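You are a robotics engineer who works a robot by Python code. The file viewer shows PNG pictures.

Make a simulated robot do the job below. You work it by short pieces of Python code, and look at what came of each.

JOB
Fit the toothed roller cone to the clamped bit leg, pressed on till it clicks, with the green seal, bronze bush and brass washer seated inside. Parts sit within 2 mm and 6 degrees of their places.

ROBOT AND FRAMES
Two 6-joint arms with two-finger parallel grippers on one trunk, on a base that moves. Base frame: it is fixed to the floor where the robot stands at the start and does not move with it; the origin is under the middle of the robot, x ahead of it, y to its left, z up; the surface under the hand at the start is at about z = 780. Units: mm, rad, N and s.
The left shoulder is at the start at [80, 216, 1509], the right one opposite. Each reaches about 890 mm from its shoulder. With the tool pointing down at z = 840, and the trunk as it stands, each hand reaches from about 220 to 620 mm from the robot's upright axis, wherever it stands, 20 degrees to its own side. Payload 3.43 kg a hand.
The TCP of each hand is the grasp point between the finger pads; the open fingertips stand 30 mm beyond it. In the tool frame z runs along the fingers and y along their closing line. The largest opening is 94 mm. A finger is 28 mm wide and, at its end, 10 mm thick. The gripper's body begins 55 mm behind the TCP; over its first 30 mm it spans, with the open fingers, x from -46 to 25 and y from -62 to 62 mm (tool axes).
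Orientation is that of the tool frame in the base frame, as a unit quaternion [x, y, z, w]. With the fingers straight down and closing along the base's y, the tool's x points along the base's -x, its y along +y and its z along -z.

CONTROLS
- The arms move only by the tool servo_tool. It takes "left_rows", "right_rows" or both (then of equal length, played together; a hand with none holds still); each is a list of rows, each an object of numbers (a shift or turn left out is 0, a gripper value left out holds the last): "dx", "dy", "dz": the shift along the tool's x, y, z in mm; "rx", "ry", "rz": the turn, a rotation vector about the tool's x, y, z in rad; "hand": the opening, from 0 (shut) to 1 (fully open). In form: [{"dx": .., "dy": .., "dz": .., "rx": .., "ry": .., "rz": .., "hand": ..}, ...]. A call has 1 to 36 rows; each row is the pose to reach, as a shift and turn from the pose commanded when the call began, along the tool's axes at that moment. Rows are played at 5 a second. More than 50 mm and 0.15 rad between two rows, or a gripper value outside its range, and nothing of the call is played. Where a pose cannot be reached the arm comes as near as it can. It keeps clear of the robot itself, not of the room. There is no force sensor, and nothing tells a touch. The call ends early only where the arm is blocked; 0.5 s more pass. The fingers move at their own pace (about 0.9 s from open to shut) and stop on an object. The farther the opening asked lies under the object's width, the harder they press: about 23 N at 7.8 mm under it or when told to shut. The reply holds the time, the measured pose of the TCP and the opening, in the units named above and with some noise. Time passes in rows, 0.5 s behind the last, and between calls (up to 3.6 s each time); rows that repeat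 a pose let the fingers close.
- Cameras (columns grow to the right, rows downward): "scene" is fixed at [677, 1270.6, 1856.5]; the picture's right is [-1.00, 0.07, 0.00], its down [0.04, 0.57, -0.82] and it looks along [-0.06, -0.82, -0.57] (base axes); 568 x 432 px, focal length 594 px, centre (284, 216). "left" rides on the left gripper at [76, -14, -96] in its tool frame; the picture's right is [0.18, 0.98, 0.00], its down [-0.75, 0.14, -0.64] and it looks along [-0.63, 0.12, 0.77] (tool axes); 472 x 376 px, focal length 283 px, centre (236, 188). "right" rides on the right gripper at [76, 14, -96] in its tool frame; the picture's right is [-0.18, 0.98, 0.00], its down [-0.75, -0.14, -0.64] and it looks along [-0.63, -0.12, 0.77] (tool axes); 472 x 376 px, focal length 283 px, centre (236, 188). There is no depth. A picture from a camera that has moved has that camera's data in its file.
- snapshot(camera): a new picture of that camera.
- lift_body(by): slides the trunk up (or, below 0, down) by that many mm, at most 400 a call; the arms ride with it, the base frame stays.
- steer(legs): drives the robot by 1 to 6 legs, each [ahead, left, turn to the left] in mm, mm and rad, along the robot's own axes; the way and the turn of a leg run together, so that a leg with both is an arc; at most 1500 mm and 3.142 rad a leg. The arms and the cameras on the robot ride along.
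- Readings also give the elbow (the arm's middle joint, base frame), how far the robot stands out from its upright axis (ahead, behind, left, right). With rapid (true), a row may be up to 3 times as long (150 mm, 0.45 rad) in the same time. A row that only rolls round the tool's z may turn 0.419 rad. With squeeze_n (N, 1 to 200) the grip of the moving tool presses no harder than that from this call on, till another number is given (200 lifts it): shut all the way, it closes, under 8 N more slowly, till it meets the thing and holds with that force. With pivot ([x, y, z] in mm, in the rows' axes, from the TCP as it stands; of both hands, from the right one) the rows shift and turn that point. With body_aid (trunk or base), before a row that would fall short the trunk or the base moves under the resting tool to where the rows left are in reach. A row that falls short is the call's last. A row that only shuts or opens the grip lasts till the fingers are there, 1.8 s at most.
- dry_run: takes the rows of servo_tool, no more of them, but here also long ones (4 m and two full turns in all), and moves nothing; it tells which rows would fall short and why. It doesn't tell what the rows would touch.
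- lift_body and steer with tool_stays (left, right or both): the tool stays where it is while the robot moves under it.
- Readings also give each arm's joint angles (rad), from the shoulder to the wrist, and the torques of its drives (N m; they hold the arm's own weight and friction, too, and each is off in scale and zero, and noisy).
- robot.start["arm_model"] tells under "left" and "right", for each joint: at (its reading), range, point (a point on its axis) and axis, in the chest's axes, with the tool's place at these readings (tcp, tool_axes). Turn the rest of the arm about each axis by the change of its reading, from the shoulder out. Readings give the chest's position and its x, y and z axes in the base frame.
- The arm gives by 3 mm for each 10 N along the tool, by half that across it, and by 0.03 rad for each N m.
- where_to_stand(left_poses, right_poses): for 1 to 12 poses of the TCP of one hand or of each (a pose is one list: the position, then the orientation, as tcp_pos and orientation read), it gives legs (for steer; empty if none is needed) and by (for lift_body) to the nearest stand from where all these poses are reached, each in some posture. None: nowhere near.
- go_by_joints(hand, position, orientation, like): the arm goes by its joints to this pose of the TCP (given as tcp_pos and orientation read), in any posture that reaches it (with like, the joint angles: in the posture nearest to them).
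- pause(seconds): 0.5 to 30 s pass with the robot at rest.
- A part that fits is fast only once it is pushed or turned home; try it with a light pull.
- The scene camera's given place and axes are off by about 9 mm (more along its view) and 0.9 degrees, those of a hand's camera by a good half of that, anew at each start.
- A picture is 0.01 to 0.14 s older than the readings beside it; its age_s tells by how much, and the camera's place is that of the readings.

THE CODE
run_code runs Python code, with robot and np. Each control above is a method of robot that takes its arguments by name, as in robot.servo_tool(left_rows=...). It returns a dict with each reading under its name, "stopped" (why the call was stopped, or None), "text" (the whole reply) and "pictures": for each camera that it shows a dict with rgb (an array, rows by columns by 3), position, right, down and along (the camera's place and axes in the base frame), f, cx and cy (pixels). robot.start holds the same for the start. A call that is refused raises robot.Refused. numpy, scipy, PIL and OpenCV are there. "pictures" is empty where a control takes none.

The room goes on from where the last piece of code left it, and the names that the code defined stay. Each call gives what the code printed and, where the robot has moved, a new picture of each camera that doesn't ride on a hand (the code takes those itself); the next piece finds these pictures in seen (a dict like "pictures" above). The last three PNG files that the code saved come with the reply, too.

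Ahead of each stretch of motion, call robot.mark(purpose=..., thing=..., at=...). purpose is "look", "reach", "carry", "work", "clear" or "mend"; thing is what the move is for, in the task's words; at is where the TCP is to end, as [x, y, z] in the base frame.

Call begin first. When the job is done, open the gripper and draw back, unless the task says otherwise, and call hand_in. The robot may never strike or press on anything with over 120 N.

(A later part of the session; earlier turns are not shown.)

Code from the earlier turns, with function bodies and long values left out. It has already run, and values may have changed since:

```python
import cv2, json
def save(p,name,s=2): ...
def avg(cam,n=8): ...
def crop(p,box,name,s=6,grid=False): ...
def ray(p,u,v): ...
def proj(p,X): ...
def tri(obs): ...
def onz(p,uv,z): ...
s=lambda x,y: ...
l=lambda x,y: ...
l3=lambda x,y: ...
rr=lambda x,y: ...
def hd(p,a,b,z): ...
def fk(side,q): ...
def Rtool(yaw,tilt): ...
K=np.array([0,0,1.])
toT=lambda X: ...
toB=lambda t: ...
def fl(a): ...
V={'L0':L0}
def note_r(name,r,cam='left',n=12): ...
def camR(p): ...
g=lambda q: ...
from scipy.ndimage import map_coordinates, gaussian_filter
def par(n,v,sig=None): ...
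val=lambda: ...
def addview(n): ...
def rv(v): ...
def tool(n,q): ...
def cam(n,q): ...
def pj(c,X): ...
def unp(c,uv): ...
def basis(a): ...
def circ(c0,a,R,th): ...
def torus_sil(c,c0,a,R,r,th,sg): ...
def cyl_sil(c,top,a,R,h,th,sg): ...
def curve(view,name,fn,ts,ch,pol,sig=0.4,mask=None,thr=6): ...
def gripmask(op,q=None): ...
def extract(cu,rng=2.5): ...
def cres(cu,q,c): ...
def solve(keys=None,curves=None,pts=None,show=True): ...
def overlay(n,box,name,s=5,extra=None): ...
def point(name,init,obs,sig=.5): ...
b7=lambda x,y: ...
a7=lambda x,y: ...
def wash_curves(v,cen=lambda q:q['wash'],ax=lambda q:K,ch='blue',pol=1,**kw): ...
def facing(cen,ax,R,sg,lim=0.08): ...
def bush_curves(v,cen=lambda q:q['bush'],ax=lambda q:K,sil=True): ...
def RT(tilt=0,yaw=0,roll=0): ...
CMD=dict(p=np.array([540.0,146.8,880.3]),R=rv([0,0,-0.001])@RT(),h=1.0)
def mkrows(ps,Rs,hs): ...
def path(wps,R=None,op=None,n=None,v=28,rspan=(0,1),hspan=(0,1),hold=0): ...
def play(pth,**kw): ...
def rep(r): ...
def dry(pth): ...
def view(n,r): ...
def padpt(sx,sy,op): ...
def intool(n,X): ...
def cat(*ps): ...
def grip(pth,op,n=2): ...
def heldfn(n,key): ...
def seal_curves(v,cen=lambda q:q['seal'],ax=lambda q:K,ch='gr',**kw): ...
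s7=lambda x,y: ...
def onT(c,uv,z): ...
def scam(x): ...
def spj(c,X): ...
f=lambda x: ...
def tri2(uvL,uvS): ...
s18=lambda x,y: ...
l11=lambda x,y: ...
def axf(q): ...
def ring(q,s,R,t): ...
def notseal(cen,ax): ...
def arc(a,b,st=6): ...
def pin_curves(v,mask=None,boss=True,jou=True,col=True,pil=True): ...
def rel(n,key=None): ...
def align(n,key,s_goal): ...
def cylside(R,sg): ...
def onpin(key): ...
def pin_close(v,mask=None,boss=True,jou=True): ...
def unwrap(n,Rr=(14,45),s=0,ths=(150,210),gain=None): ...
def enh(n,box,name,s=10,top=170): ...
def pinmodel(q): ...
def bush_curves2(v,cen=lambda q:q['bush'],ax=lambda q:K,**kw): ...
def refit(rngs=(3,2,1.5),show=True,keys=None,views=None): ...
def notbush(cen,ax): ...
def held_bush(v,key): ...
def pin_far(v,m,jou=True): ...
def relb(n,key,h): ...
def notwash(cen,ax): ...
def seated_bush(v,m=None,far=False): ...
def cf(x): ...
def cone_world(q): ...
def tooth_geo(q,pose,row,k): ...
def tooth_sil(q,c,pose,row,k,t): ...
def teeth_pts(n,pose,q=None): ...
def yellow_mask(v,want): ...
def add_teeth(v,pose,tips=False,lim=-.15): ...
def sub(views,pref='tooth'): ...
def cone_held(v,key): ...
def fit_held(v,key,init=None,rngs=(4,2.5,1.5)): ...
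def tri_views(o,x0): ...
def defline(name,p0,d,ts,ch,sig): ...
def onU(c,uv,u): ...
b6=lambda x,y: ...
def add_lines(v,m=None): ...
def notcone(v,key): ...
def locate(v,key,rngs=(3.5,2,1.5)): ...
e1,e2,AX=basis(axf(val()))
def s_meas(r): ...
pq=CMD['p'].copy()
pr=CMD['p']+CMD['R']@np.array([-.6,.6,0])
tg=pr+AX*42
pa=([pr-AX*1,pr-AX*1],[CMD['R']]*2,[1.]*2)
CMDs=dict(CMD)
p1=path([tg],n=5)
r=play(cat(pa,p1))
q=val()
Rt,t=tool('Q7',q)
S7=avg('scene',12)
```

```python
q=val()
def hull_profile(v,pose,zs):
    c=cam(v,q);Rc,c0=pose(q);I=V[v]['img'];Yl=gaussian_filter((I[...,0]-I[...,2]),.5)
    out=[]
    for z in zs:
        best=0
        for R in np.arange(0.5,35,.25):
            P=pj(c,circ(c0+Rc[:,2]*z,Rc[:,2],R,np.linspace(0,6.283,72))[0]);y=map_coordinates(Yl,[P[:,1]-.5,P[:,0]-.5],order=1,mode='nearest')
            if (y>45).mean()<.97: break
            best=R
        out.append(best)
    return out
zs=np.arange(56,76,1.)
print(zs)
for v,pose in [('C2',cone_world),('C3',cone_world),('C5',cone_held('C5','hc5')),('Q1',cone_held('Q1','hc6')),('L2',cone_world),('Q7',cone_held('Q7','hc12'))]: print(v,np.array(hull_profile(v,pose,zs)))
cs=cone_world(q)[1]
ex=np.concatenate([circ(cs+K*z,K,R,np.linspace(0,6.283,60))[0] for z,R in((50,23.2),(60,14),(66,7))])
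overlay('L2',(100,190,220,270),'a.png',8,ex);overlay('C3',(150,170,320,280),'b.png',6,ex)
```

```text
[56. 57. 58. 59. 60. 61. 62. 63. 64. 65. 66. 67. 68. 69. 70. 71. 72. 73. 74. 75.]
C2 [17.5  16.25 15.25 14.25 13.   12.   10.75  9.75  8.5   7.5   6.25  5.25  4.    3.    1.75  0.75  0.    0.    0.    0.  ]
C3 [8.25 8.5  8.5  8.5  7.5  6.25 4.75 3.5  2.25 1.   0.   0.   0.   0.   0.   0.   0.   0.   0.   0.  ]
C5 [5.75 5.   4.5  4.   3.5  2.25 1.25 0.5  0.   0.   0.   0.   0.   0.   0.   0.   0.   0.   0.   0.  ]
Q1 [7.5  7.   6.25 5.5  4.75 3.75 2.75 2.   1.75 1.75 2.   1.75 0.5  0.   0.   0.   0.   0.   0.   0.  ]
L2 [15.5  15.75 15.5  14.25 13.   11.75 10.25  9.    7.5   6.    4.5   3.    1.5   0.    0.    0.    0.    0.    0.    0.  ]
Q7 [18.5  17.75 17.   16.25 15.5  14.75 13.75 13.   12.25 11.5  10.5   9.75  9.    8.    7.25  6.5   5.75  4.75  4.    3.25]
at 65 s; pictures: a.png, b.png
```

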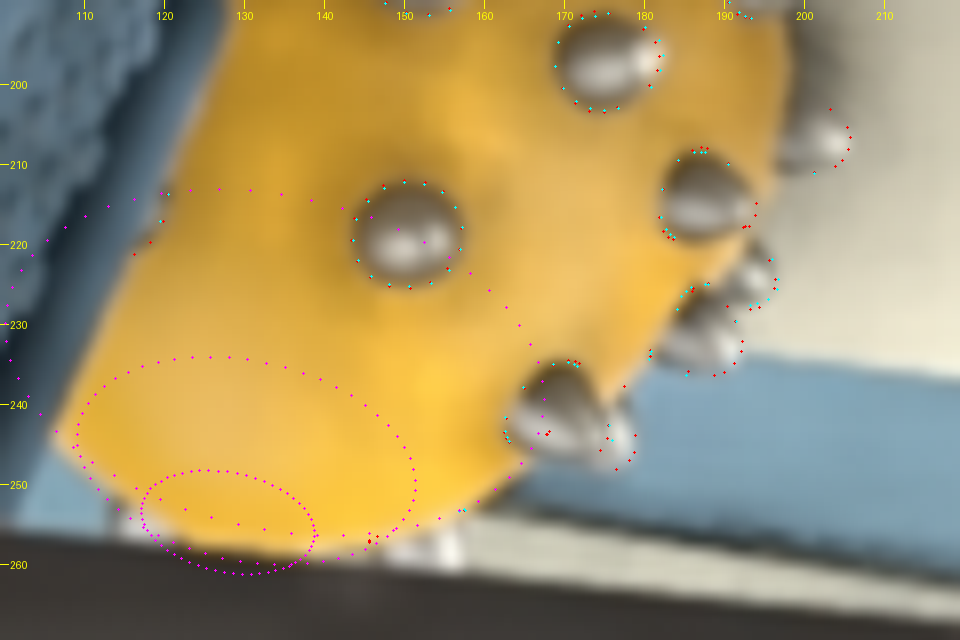

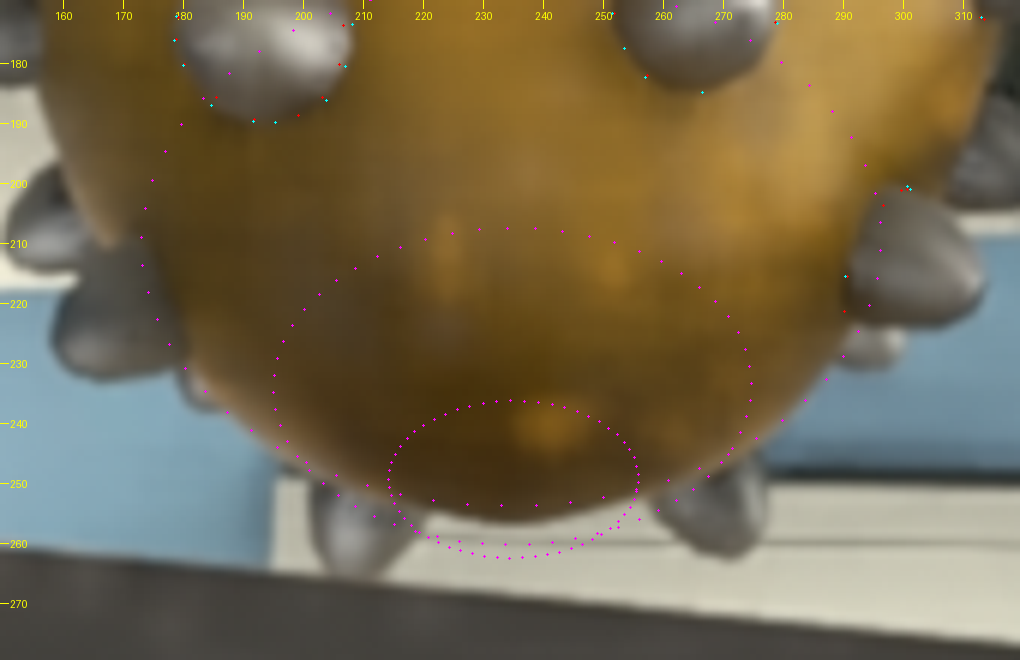

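```python
q=val();e1,e2,AX=basis(axf(q));on=lambda s:q['boss']+e2*.4+AX*(s+30)
robot.mark(purpose='work',thing='toothed roller cone',at=fl(toB(on(65))))
ss=[60,68,73,75,75,73,69];hh=[80,60,35,10,0,0,0]
r=play(([on(s) for s in ss]+[on(s) for s in(65,61,57,53,49,46,46)],[CMD['R']]*14,[h/94 for h in hh]+[0.]*7))
print('tips s',s_meas(r)+3.7)
view('Q8',r)
q=val();Rt,t=tool('Q8',q);par('hc13',Rt.T@(q['boss']+AX*1.4+e2*.3-t));par('hc13r',q['hc12r'])
fit_held('Q8','hc13');dq=locate('Q8','hc13')
overlay('Q8',(120,0,350,230),'a.png',5)
```

```text
t 68.1 stopped None cmd [552.499 387.563 960.068] meas [541.846 386.367 976.6  ] err(tool) [  0.603  -1.478 -19.638] rot err [-0.007 -0.007  0.003] open 0.1 chest z 1389.0
   q [0.443, 0.187, 0.0, 1.852, 0.216, -1.555, -0.654] tau [-2.24, 5.29, -0.41, -2.42, -0.02, 1.27, -0.15]
tips s 65.63040200061417
hc13 [ 0.07   0.165 93.856] +- [0.17  0.166 0.393]
hc13r [ 0.004  0.006 -0.004] +- [0.004 0.005 0.003]
rms 0.41
vp_Q8 [ 0.901  0.027 -0.285] +- [0.207 0.148 0.202]
vr_Q8 [ 0.486 -0.163  0.098] +- [0.811 1.154 0.913]
[('lnpl-', 15, 0.07), ('lnpl+', 9, -0.04), ('lnjw-', 9, -0.0), ('lnjw+', 7, -0.03), ('lnlg-', 13, -0.03), ('lnlg+', 10, -0.03)]
cone mouth rel pin [0.407 0.235 0.976] tilt [ 0.001 -0.01   1.   ]
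at 68 s; pictures: scene, a.png
```

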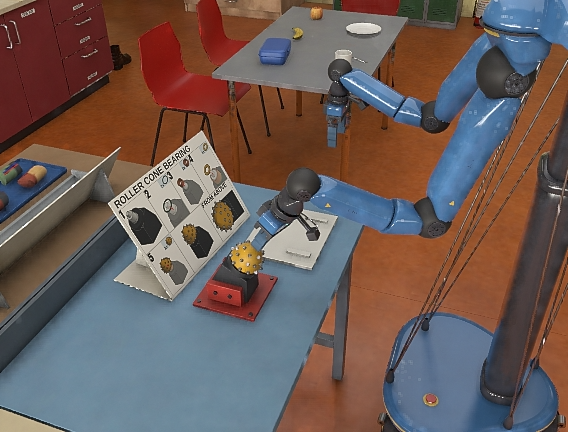

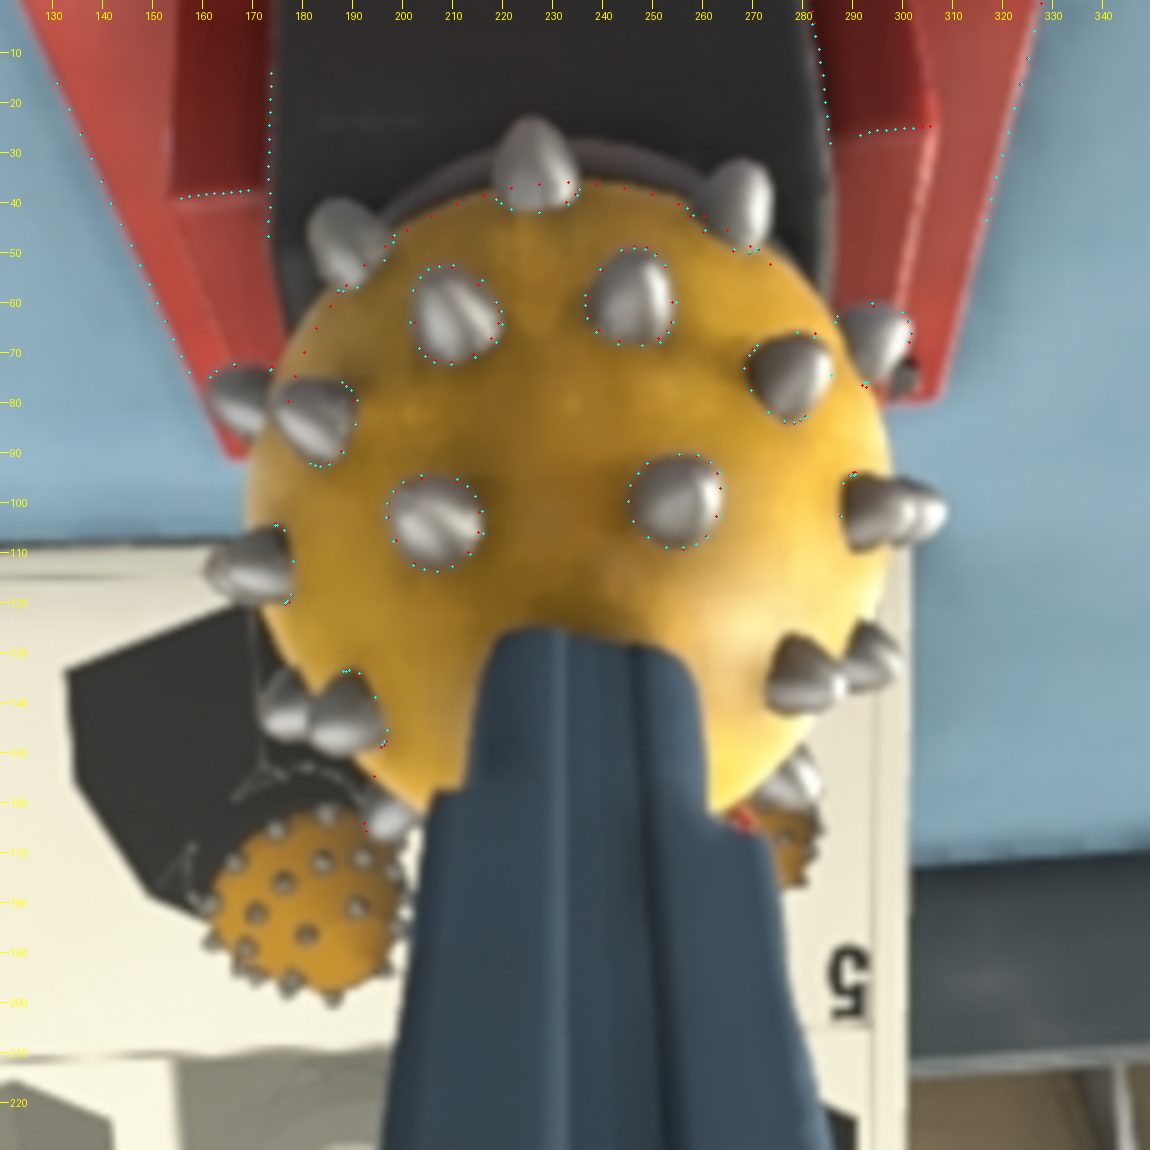

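```python
S8=avg('scene',16)
tg=on(135)
robot.mark(purpose='clear',thing='toothed roller cone',at=fl(toB(tg)))
pth=path([tg],op=94,n=7,hspan=(.3,1))
dry(pth)
r=play(pth)
view('Q9',r)
q=val();Rt,t=tool('Q9',q);par('hc14',Rt.T@(q['boss']+AX*1.2+e2*.3-t));par('hc14r',q['hc12r'])
fit_held('Q9','hc14');dq=locate('Q9','hc14')
S9=avg('scene',16)
G=lambda p:p['rgb'][250:276,229:264].astype(np.float32).mean(2)
mk=np.zeros((26,35),np.uint8);mk[15:,:]=1;mk[:,:6]=1
for a,b_ in ((S7,S8),(S8,S9),(S7,S9)):
    w=np.eye(2,3,dtype=np.float32);print(cv2.findTransformECC(G(a),G(b_),w,cv2.MOTION_TRANSLATION,(3,100,1e-6),mk,3)[1][:,2])
save(V['Q9'],'a.png',2);crop(S9,(180,170,350,330),'b.png',7)
```

```text
every row is in reach
t 70.0 stopped None cmd [ 507.992  388.464 1037.135] meas [ 508.778  387.686 1038.   ] err(tool) [-1.275 -0.469 -0.353] rot err [-0.006 -0.     0.005] open 93.6 chest z 1388.5
   q [0.489, 0.182, 0.0, 2.093, 0.244, -1.794, -0.639] tau [0.03, 11.4, -0.56, 6.51, 0.23, 0.63, -0.11]
hc14 [  0.455  -0.578 164.279] +- [0.215 0.223 0.575]
hc14r [-0.001  0.001 -0.003] +- [0.005 0.005 0.003]
rms 0.41
vp_Q9 [ 0.077  0.008 -0.229] +- [0.301 0.229 0.317]
vr_Q9 [ 0.131  0.069 -0.276] +- [0.92  1.129 0.988]
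[('lnpl-', 15, 0.03), ('lnpl+', 7, -0.07), ('lnjw-', 9, 0.02), ('lnjw+', 9, 0.21), ('lnlg-', 12, -0.04), ('lnlg+', 5, 0.08)]
cone mouth rel pin [0.419 0.286 1.589] tilt [ 0.001 -0.011  1.   ]
[0.014 0.049]
[-0.009 -0.033]
[ 0.01  -0.001]
at 70 s; pictures: scene, a.png, b.png
```

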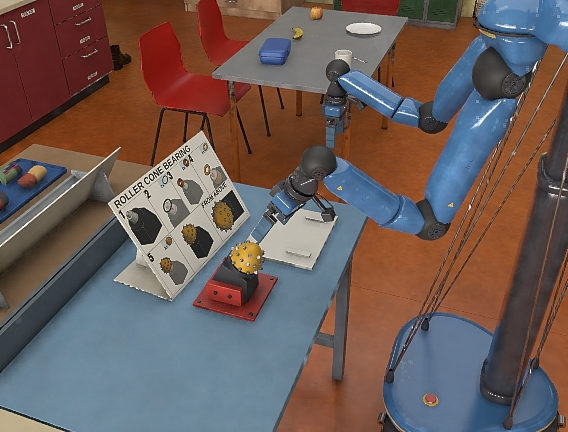

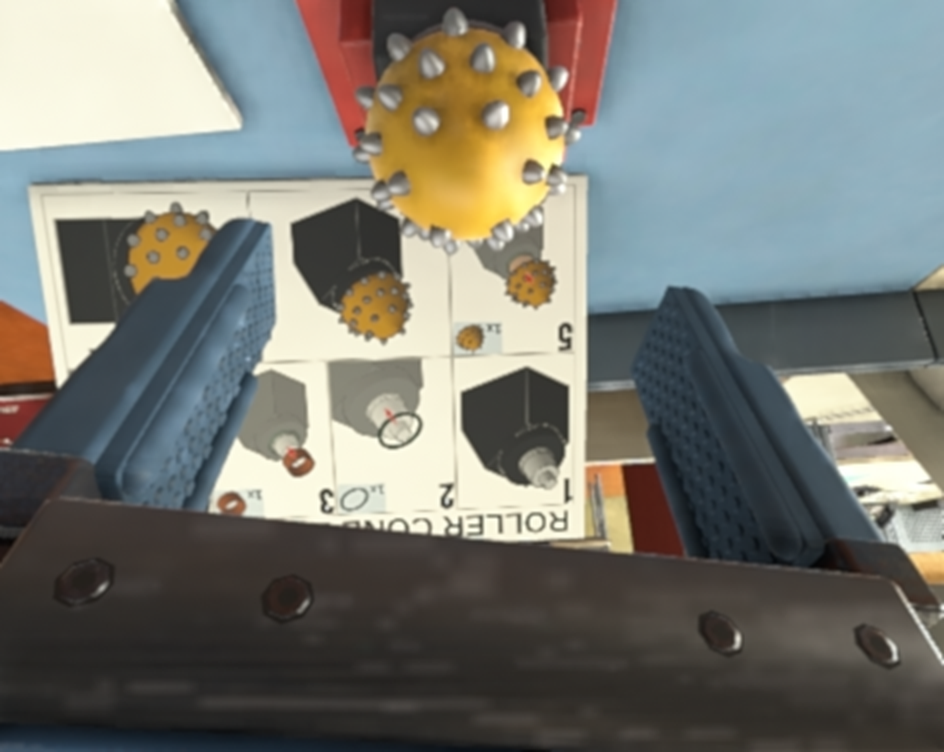

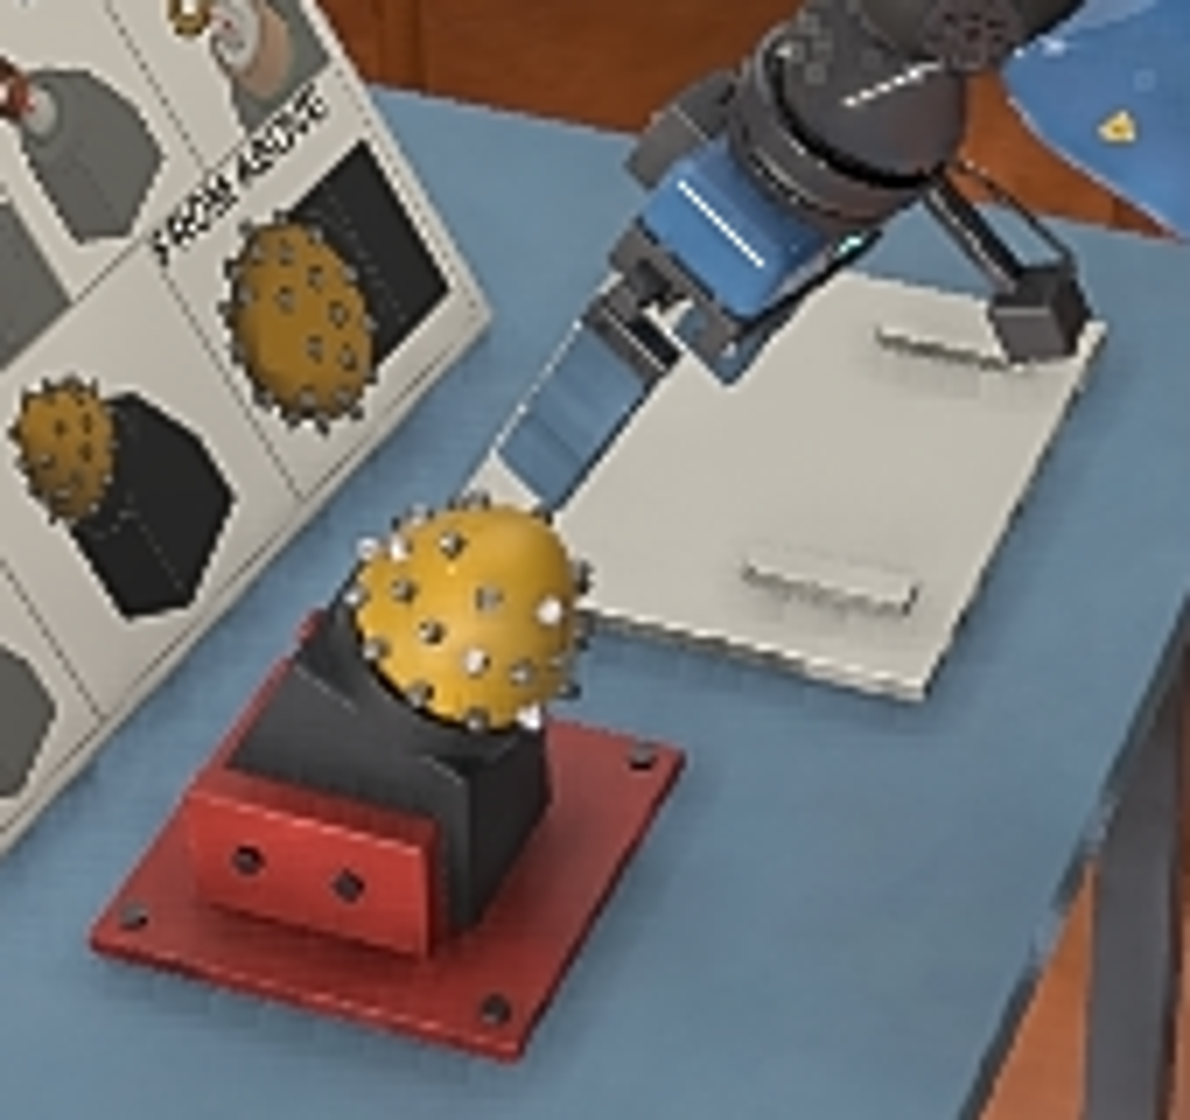

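Request:
hand_in()

```text
Handed in.
```

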